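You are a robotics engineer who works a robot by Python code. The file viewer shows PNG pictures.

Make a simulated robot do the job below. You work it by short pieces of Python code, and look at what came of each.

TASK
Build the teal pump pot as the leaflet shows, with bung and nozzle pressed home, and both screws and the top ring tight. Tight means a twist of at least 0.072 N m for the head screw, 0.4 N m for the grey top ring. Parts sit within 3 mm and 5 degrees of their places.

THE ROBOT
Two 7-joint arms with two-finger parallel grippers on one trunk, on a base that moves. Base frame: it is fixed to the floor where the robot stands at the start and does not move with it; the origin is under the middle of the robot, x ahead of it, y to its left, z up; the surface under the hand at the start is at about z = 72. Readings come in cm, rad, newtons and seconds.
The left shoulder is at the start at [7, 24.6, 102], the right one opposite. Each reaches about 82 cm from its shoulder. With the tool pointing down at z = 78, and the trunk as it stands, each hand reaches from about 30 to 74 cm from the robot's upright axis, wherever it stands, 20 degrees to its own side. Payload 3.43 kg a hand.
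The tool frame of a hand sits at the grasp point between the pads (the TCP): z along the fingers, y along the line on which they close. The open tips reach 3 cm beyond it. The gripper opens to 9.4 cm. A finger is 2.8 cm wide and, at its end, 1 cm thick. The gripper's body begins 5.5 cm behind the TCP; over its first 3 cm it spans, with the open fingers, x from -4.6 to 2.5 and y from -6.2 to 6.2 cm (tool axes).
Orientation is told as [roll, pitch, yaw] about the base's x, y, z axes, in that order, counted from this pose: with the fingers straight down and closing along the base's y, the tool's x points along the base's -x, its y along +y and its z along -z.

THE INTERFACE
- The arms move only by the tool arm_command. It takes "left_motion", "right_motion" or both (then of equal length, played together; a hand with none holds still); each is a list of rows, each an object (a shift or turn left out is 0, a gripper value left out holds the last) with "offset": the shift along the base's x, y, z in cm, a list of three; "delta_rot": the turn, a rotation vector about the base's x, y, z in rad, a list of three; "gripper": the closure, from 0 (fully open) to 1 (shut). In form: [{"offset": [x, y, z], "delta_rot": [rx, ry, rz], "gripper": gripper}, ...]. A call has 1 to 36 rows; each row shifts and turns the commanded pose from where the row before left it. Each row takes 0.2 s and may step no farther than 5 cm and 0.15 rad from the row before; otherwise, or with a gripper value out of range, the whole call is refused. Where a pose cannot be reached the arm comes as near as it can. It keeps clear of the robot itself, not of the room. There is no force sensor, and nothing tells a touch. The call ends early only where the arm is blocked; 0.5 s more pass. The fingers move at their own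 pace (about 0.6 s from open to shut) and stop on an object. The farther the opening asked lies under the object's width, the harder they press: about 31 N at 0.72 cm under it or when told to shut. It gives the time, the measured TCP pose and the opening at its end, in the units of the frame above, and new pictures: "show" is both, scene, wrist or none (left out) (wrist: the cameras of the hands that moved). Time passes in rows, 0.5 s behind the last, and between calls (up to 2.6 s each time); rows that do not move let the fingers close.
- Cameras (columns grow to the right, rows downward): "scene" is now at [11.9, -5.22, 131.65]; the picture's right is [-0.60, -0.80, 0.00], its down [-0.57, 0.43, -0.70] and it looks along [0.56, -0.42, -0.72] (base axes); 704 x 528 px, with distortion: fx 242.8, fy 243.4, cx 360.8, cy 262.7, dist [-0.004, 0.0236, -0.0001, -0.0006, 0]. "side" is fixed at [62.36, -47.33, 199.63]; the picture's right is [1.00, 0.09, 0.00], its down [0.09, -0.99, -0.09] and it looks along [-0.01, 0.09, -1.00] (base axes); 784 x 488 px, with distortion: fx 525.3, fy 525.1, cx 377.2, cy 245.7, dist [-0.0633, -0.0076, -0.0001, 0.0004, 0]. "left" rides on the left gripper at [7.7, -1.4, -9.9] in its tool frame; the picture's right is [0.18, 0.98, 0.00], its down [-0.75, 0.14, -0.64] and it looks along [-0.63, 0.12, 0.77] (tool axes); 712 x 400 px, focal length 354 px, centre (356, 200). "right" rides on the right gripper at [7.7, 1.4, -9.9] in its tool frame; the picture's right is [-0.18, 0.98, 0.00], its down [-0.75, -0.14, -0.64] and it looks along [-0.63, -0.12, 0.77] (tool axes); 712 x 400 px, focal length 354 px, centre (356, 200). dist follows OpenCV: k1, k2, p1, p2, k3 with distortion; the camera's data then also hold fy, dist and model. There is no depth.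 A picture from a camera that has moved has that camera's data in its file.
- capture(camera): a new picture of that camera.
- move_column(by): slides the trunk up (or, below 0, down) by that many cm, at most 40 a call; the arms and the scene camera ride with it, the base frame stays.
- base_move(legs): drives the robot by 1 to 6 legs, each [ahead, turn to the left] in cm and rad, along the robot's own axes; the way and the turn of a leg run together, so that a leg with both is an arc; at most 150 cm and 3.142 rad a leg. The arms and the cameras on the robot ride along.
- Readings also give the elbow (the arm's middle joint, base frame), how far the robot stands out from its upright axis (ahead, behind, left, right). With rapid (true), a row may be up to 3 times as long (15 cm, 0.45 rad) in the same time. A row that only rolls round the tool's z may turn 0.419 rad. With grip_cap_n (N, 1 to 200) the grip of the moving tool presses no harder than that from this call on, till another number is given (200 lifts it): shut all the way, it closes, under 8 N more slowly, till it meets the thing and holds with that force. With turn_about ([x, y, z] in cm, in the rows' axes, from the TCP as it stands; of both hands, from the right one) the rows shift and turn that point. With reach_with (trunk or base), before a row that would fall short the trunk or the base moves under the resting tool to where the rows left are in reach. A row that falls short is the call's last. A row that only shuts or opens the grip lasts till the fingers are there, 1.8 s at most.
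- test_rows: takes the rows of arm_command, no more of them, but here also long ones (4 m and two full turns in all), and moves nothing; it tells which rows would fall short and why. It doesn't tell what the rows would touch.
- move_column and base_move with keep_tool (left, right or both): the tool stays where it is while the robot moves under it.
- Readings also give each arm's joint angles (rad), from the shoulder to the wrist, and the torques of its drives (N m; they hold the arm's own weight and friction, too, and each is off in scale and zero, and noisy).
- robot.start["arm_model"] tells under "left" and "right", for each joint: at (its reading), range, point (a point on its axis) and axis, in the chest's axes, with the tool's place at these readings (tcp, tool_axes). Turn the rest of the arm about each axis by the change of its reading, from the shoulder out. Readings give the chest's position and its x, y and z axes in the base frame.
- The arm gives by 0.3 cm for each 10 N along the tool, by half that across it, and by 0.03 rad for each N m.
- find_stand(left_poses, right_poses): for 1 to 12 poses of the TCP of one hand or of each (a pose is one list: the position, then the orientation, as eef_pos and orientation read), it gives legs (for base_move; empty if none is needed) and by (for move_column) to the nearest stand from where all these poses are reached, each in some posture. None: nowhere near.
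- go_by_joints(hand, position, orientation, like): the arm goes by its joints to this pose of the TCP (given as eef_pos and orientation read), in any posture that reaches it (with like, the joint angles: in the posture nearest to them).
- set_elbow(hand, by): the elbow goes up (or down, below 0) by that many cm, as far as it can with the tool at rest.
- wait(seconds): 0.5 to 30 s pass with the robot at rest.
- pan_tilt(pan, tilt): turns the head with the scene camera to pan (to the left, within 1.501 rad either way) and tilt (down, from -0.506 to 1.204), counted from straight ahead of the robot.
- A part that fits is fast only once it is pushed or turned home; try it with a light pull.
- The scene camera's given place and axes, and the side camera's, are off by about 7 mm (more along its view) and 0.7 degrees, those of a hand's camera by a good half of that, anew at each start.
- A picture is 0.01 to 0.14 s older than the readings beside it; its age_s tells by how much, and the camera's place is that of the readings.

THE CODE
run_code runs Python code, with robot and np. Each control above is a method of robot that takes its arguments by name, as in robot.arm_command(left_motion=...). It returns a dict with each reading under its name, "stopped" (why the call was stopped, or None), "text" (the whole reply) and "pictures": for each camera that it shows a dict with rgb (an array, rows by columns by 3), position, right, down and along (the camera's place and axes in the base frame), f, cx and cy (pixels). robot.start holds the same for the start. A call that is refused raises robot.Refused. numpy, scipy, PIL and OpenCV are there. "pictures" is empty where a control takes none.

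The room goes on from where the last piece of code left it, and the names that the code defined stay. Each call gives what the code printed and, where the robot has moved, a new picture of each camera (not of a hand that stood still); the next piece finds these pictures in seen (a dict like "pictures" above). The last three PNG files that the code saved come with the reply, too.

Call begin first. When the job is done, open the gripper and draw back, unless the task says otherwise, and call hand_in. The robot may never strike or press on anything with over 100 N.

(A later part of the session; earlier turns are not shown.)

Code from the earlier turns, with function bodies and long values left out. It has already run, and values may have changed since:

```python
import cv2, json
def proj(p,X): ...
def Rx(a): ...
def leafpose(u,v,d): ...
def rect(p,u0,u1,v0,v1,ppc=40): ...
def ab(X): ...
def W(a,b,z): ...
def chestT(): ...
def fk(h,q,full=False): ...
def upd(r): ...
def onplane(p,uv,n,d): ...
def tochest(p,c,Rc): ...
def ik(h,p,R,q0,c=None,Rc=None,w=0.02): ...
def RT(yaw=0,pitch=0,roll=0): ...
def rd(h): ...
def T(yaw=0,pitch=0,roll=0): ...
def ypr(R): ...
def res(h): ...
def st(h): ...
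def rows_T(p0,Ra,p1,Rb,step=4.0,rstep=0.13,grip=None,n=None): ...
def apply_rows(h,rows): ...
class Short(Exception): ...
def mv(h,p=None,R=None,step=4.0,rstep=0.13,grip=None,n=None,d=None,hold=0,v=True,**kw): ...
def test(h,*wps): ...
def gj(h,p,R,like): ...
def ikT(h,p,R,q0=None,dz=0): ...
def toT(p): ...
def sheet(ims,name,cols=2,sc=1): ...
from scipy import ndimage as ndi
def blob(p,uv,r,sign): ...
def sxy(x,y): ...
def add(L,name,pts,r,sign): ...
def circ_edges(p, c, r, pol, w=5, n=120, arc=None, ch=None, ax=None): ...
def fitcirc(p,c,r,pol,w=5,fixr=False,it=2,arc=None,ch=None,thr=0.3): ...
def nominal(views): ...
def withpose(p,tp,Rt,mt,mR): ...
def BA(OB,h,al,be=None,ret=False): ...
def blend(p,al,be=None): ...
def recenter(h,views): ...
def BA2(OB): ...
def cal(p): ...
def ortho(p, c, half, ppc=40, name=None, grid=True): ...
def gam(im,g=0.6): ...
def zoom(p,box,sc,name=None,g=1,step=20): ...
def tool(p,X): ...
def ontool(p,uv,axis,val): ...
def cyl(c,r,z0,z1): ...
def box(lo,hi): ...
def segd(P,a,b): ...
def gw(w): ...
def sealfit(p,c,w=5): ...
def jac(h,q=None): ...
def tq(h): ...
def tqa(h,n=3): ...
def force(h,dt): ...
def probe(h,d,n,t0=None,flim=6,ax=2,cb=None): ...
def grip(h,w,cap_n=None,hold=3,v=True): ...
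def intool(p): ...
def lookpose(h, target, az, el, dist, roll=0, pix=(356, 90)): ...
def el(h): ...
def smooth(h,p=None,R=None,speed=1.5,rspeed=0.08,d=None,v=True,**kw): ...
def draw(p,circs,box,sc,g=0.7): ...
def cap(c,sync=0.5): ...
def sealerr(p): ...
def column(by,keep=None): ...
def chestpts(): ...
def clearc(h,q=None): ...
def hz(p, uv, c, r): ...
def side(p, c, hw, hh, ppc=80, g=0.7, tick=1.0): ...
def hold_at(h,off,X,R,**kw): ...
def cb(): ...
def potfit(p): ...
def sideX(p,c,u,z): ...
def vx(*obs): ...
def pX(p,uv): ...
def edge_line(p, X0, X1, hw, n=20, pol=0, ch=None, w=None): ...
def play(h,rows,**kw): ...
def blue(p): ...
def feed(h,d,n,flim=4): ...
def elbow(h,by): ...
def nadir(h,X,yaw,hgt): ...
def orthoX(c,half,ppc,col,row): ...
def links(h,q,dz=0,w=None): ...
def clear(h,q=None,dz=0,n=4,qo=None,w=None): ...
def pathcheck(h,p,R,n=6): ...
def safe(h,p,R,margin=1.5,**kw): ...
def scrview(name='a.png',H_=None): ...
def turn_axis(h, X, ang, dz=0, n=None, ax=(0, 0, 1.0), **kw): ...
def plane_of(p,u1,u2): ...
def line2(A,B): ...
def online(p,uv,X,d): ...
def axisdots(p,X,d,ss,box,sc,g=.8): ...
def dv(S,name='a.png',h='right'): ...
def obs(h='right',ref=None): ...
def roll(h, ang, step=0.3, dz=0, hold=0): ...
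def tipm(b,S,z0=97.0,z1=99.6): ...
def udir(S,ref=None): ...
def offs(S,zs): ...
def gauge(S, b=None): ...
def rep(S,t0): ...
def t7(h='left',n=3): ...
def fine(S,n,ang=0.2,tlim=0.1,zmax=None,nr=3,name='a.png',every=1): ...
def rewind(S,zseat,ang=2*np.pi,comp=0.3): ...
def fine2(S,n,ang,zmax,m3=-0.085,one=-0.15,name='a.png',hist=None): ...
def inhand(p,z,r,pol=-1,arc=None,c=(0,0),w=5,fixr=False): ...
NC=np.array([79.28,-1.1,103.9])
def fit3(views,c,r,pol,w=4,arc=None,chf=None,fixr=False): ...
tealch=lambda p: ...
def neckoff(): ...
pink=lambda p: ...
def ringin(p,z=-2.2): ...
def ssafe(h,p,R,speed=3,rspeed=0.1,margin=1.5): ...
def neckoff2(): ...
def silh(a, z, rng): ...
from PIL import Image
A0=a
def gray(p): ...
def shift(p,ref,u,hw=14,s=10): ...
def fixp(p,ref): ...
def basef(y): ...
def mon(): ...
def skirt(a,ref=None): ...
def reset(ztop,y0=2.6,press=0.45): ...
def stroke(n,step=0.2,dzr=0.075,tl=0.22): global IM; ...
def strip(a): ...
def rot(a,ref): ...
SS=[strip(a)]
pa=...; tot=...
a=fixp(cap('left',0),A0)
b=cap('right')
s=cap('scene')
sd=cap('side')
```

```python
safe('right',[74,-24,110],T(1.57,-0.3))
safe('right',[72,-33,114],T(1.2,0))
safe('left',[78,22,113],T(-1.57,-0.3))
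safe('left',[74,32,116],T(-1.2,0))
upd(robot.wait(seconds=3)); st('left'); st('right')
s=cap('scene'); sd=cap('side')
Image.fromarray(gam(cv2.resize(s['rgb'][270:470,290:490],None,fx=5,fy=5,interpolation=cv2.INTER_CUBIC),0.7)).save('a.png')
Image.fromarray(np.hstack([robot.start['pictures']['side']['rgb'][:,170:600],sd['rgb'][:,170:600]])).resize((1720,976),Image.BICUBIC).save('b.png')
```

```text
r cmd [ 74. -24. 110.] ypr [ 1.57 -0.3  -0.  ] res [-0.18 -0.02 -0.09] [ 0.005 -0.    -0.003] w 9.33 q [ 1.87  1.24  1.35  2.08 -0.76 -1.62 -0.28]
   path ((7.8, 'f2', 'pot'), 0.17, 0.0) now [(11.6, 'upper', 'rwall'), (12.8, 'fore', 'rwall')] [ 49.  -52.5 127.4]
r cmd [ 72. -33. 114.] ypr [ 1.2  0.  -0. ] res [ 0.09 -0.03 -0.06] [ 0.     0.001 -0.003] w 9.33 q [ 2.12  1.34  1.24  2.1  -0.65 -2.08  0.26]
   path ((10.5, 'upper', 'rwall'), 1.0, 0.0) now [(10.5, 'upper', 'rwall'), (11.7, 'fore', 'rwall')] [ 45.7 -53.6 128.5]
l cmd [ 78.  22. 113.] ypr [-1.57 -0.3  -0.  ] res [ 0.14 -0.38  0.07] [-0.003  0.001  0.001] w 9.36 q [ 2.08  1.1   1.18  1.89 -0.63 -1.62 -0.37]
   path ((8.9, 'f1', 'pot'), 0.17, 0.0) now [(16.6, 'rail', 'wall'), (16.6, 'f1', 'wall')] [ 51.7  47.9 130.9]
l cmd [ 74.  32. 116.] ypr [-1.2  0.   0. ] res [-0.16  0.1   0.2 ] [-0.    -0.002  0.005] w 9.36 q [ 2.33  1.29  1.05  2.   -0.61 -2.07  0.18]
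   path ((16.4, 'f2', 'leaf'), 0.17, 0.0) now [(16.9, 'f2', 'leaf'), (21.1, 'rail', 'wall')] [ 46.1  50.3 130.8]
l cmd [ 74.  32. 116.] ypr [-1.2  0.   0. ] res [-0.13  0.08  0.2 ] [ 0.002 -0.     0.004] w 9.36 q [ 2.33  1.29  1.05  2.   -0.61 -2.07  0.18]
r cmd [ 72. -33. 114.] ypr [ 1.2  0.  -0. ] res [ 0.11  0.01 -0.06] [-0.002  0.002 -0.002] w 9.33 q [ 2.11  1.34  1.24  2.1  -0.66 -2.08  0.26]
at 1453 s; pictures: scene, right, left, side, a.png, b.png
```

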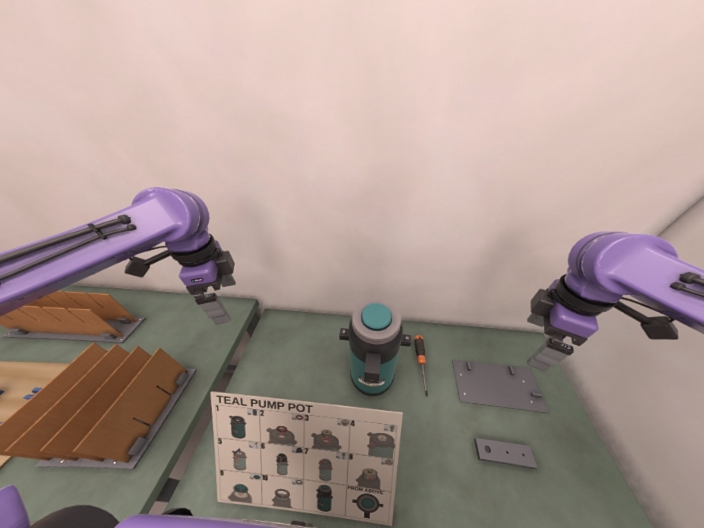

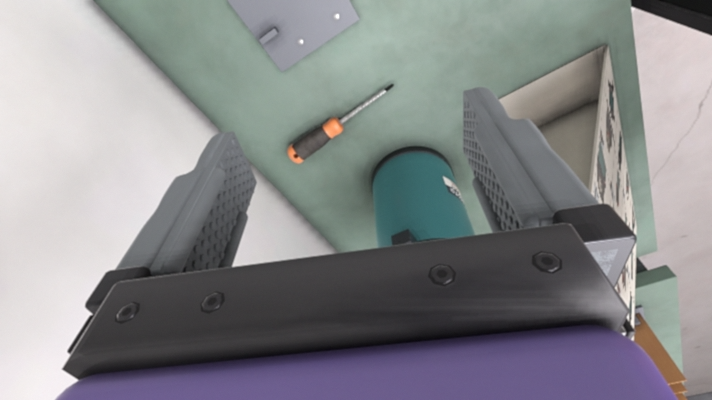

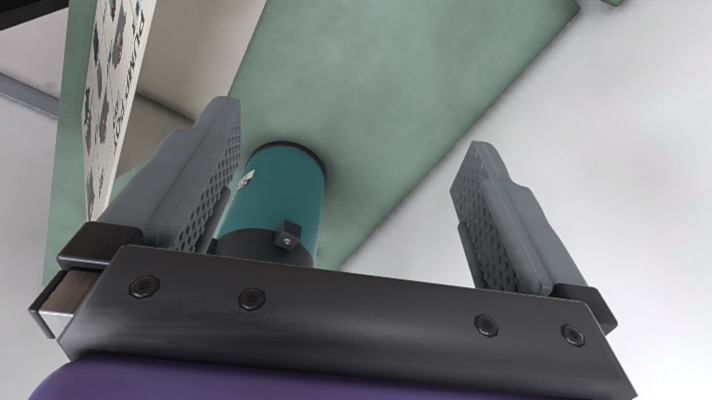

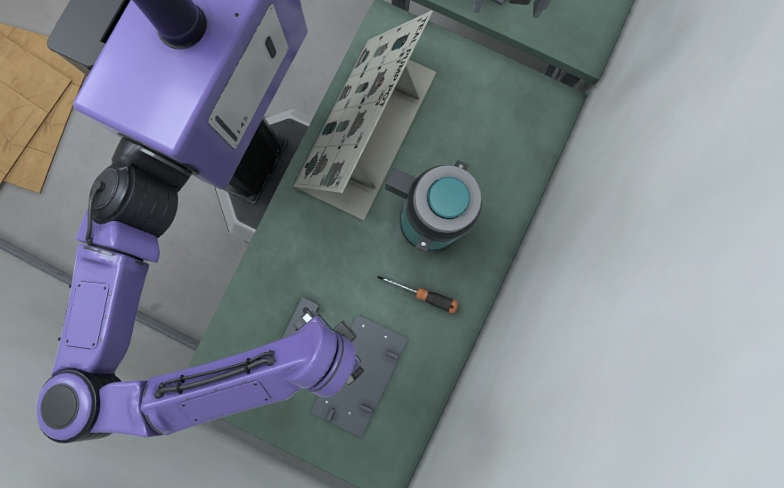

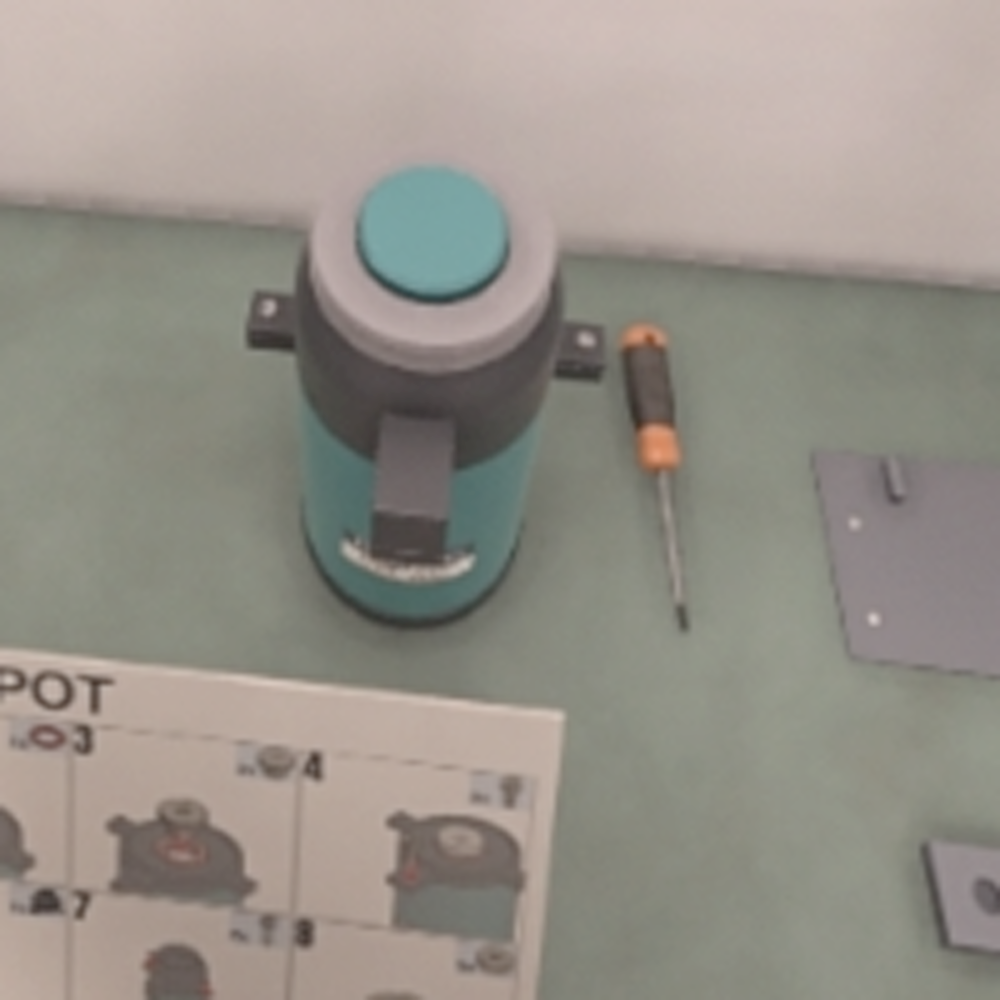

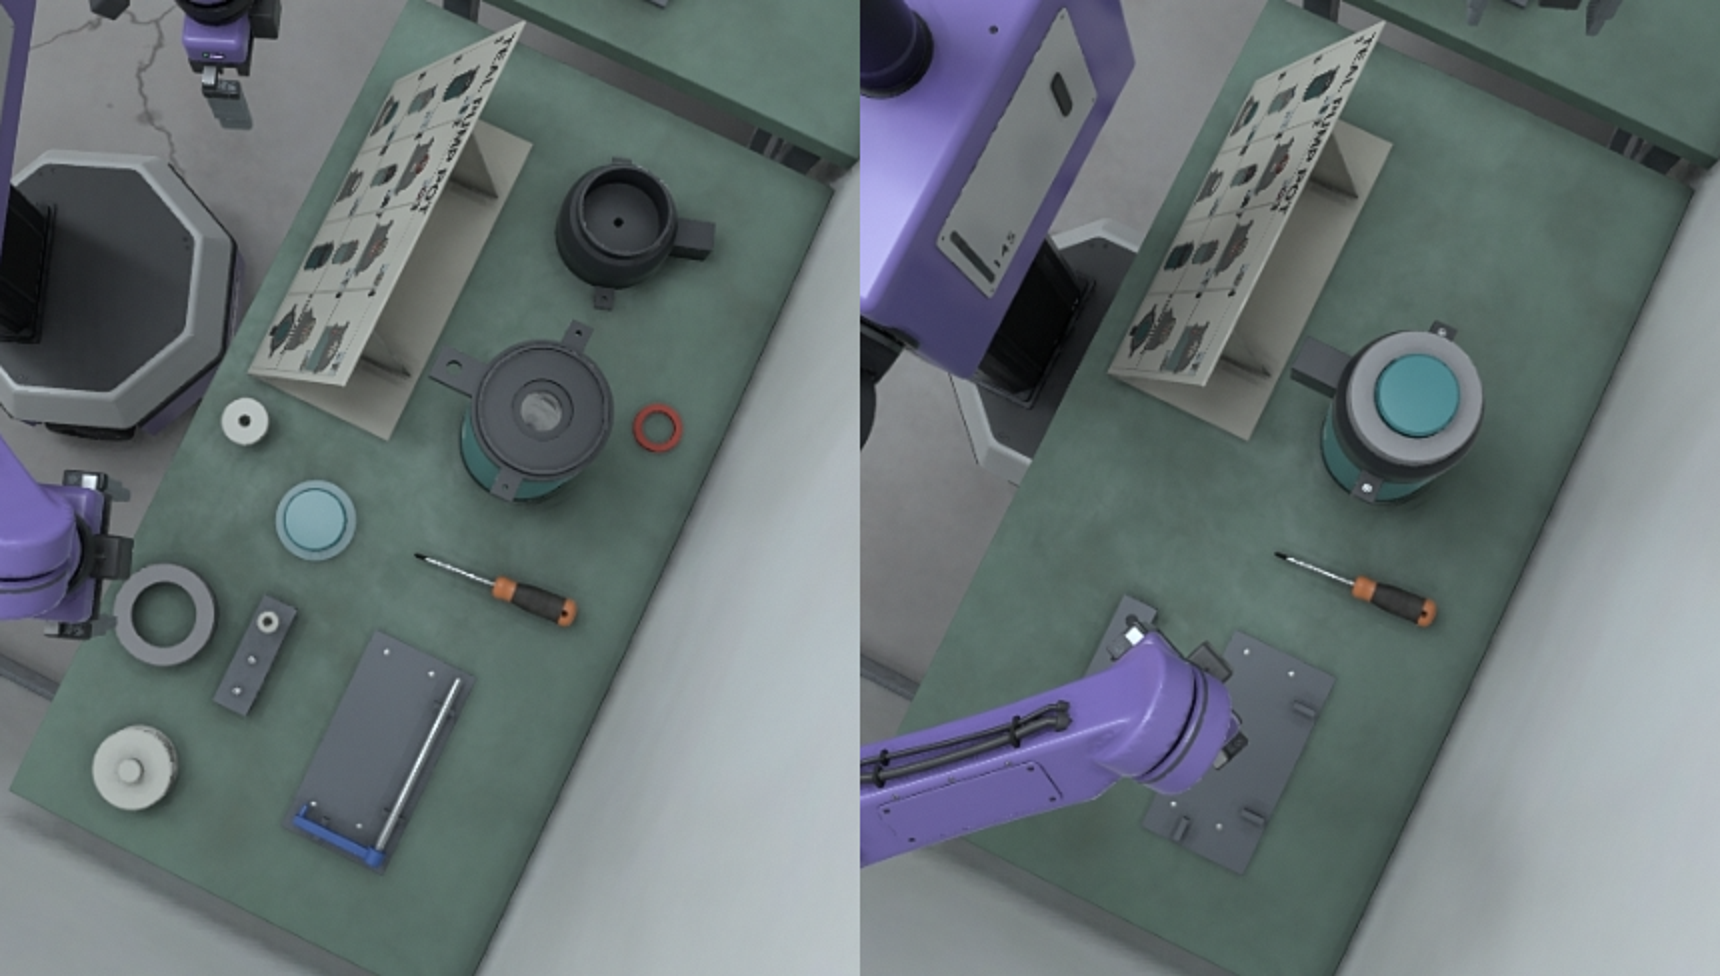

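Request:
hand_in()

```text
Handed in.
```

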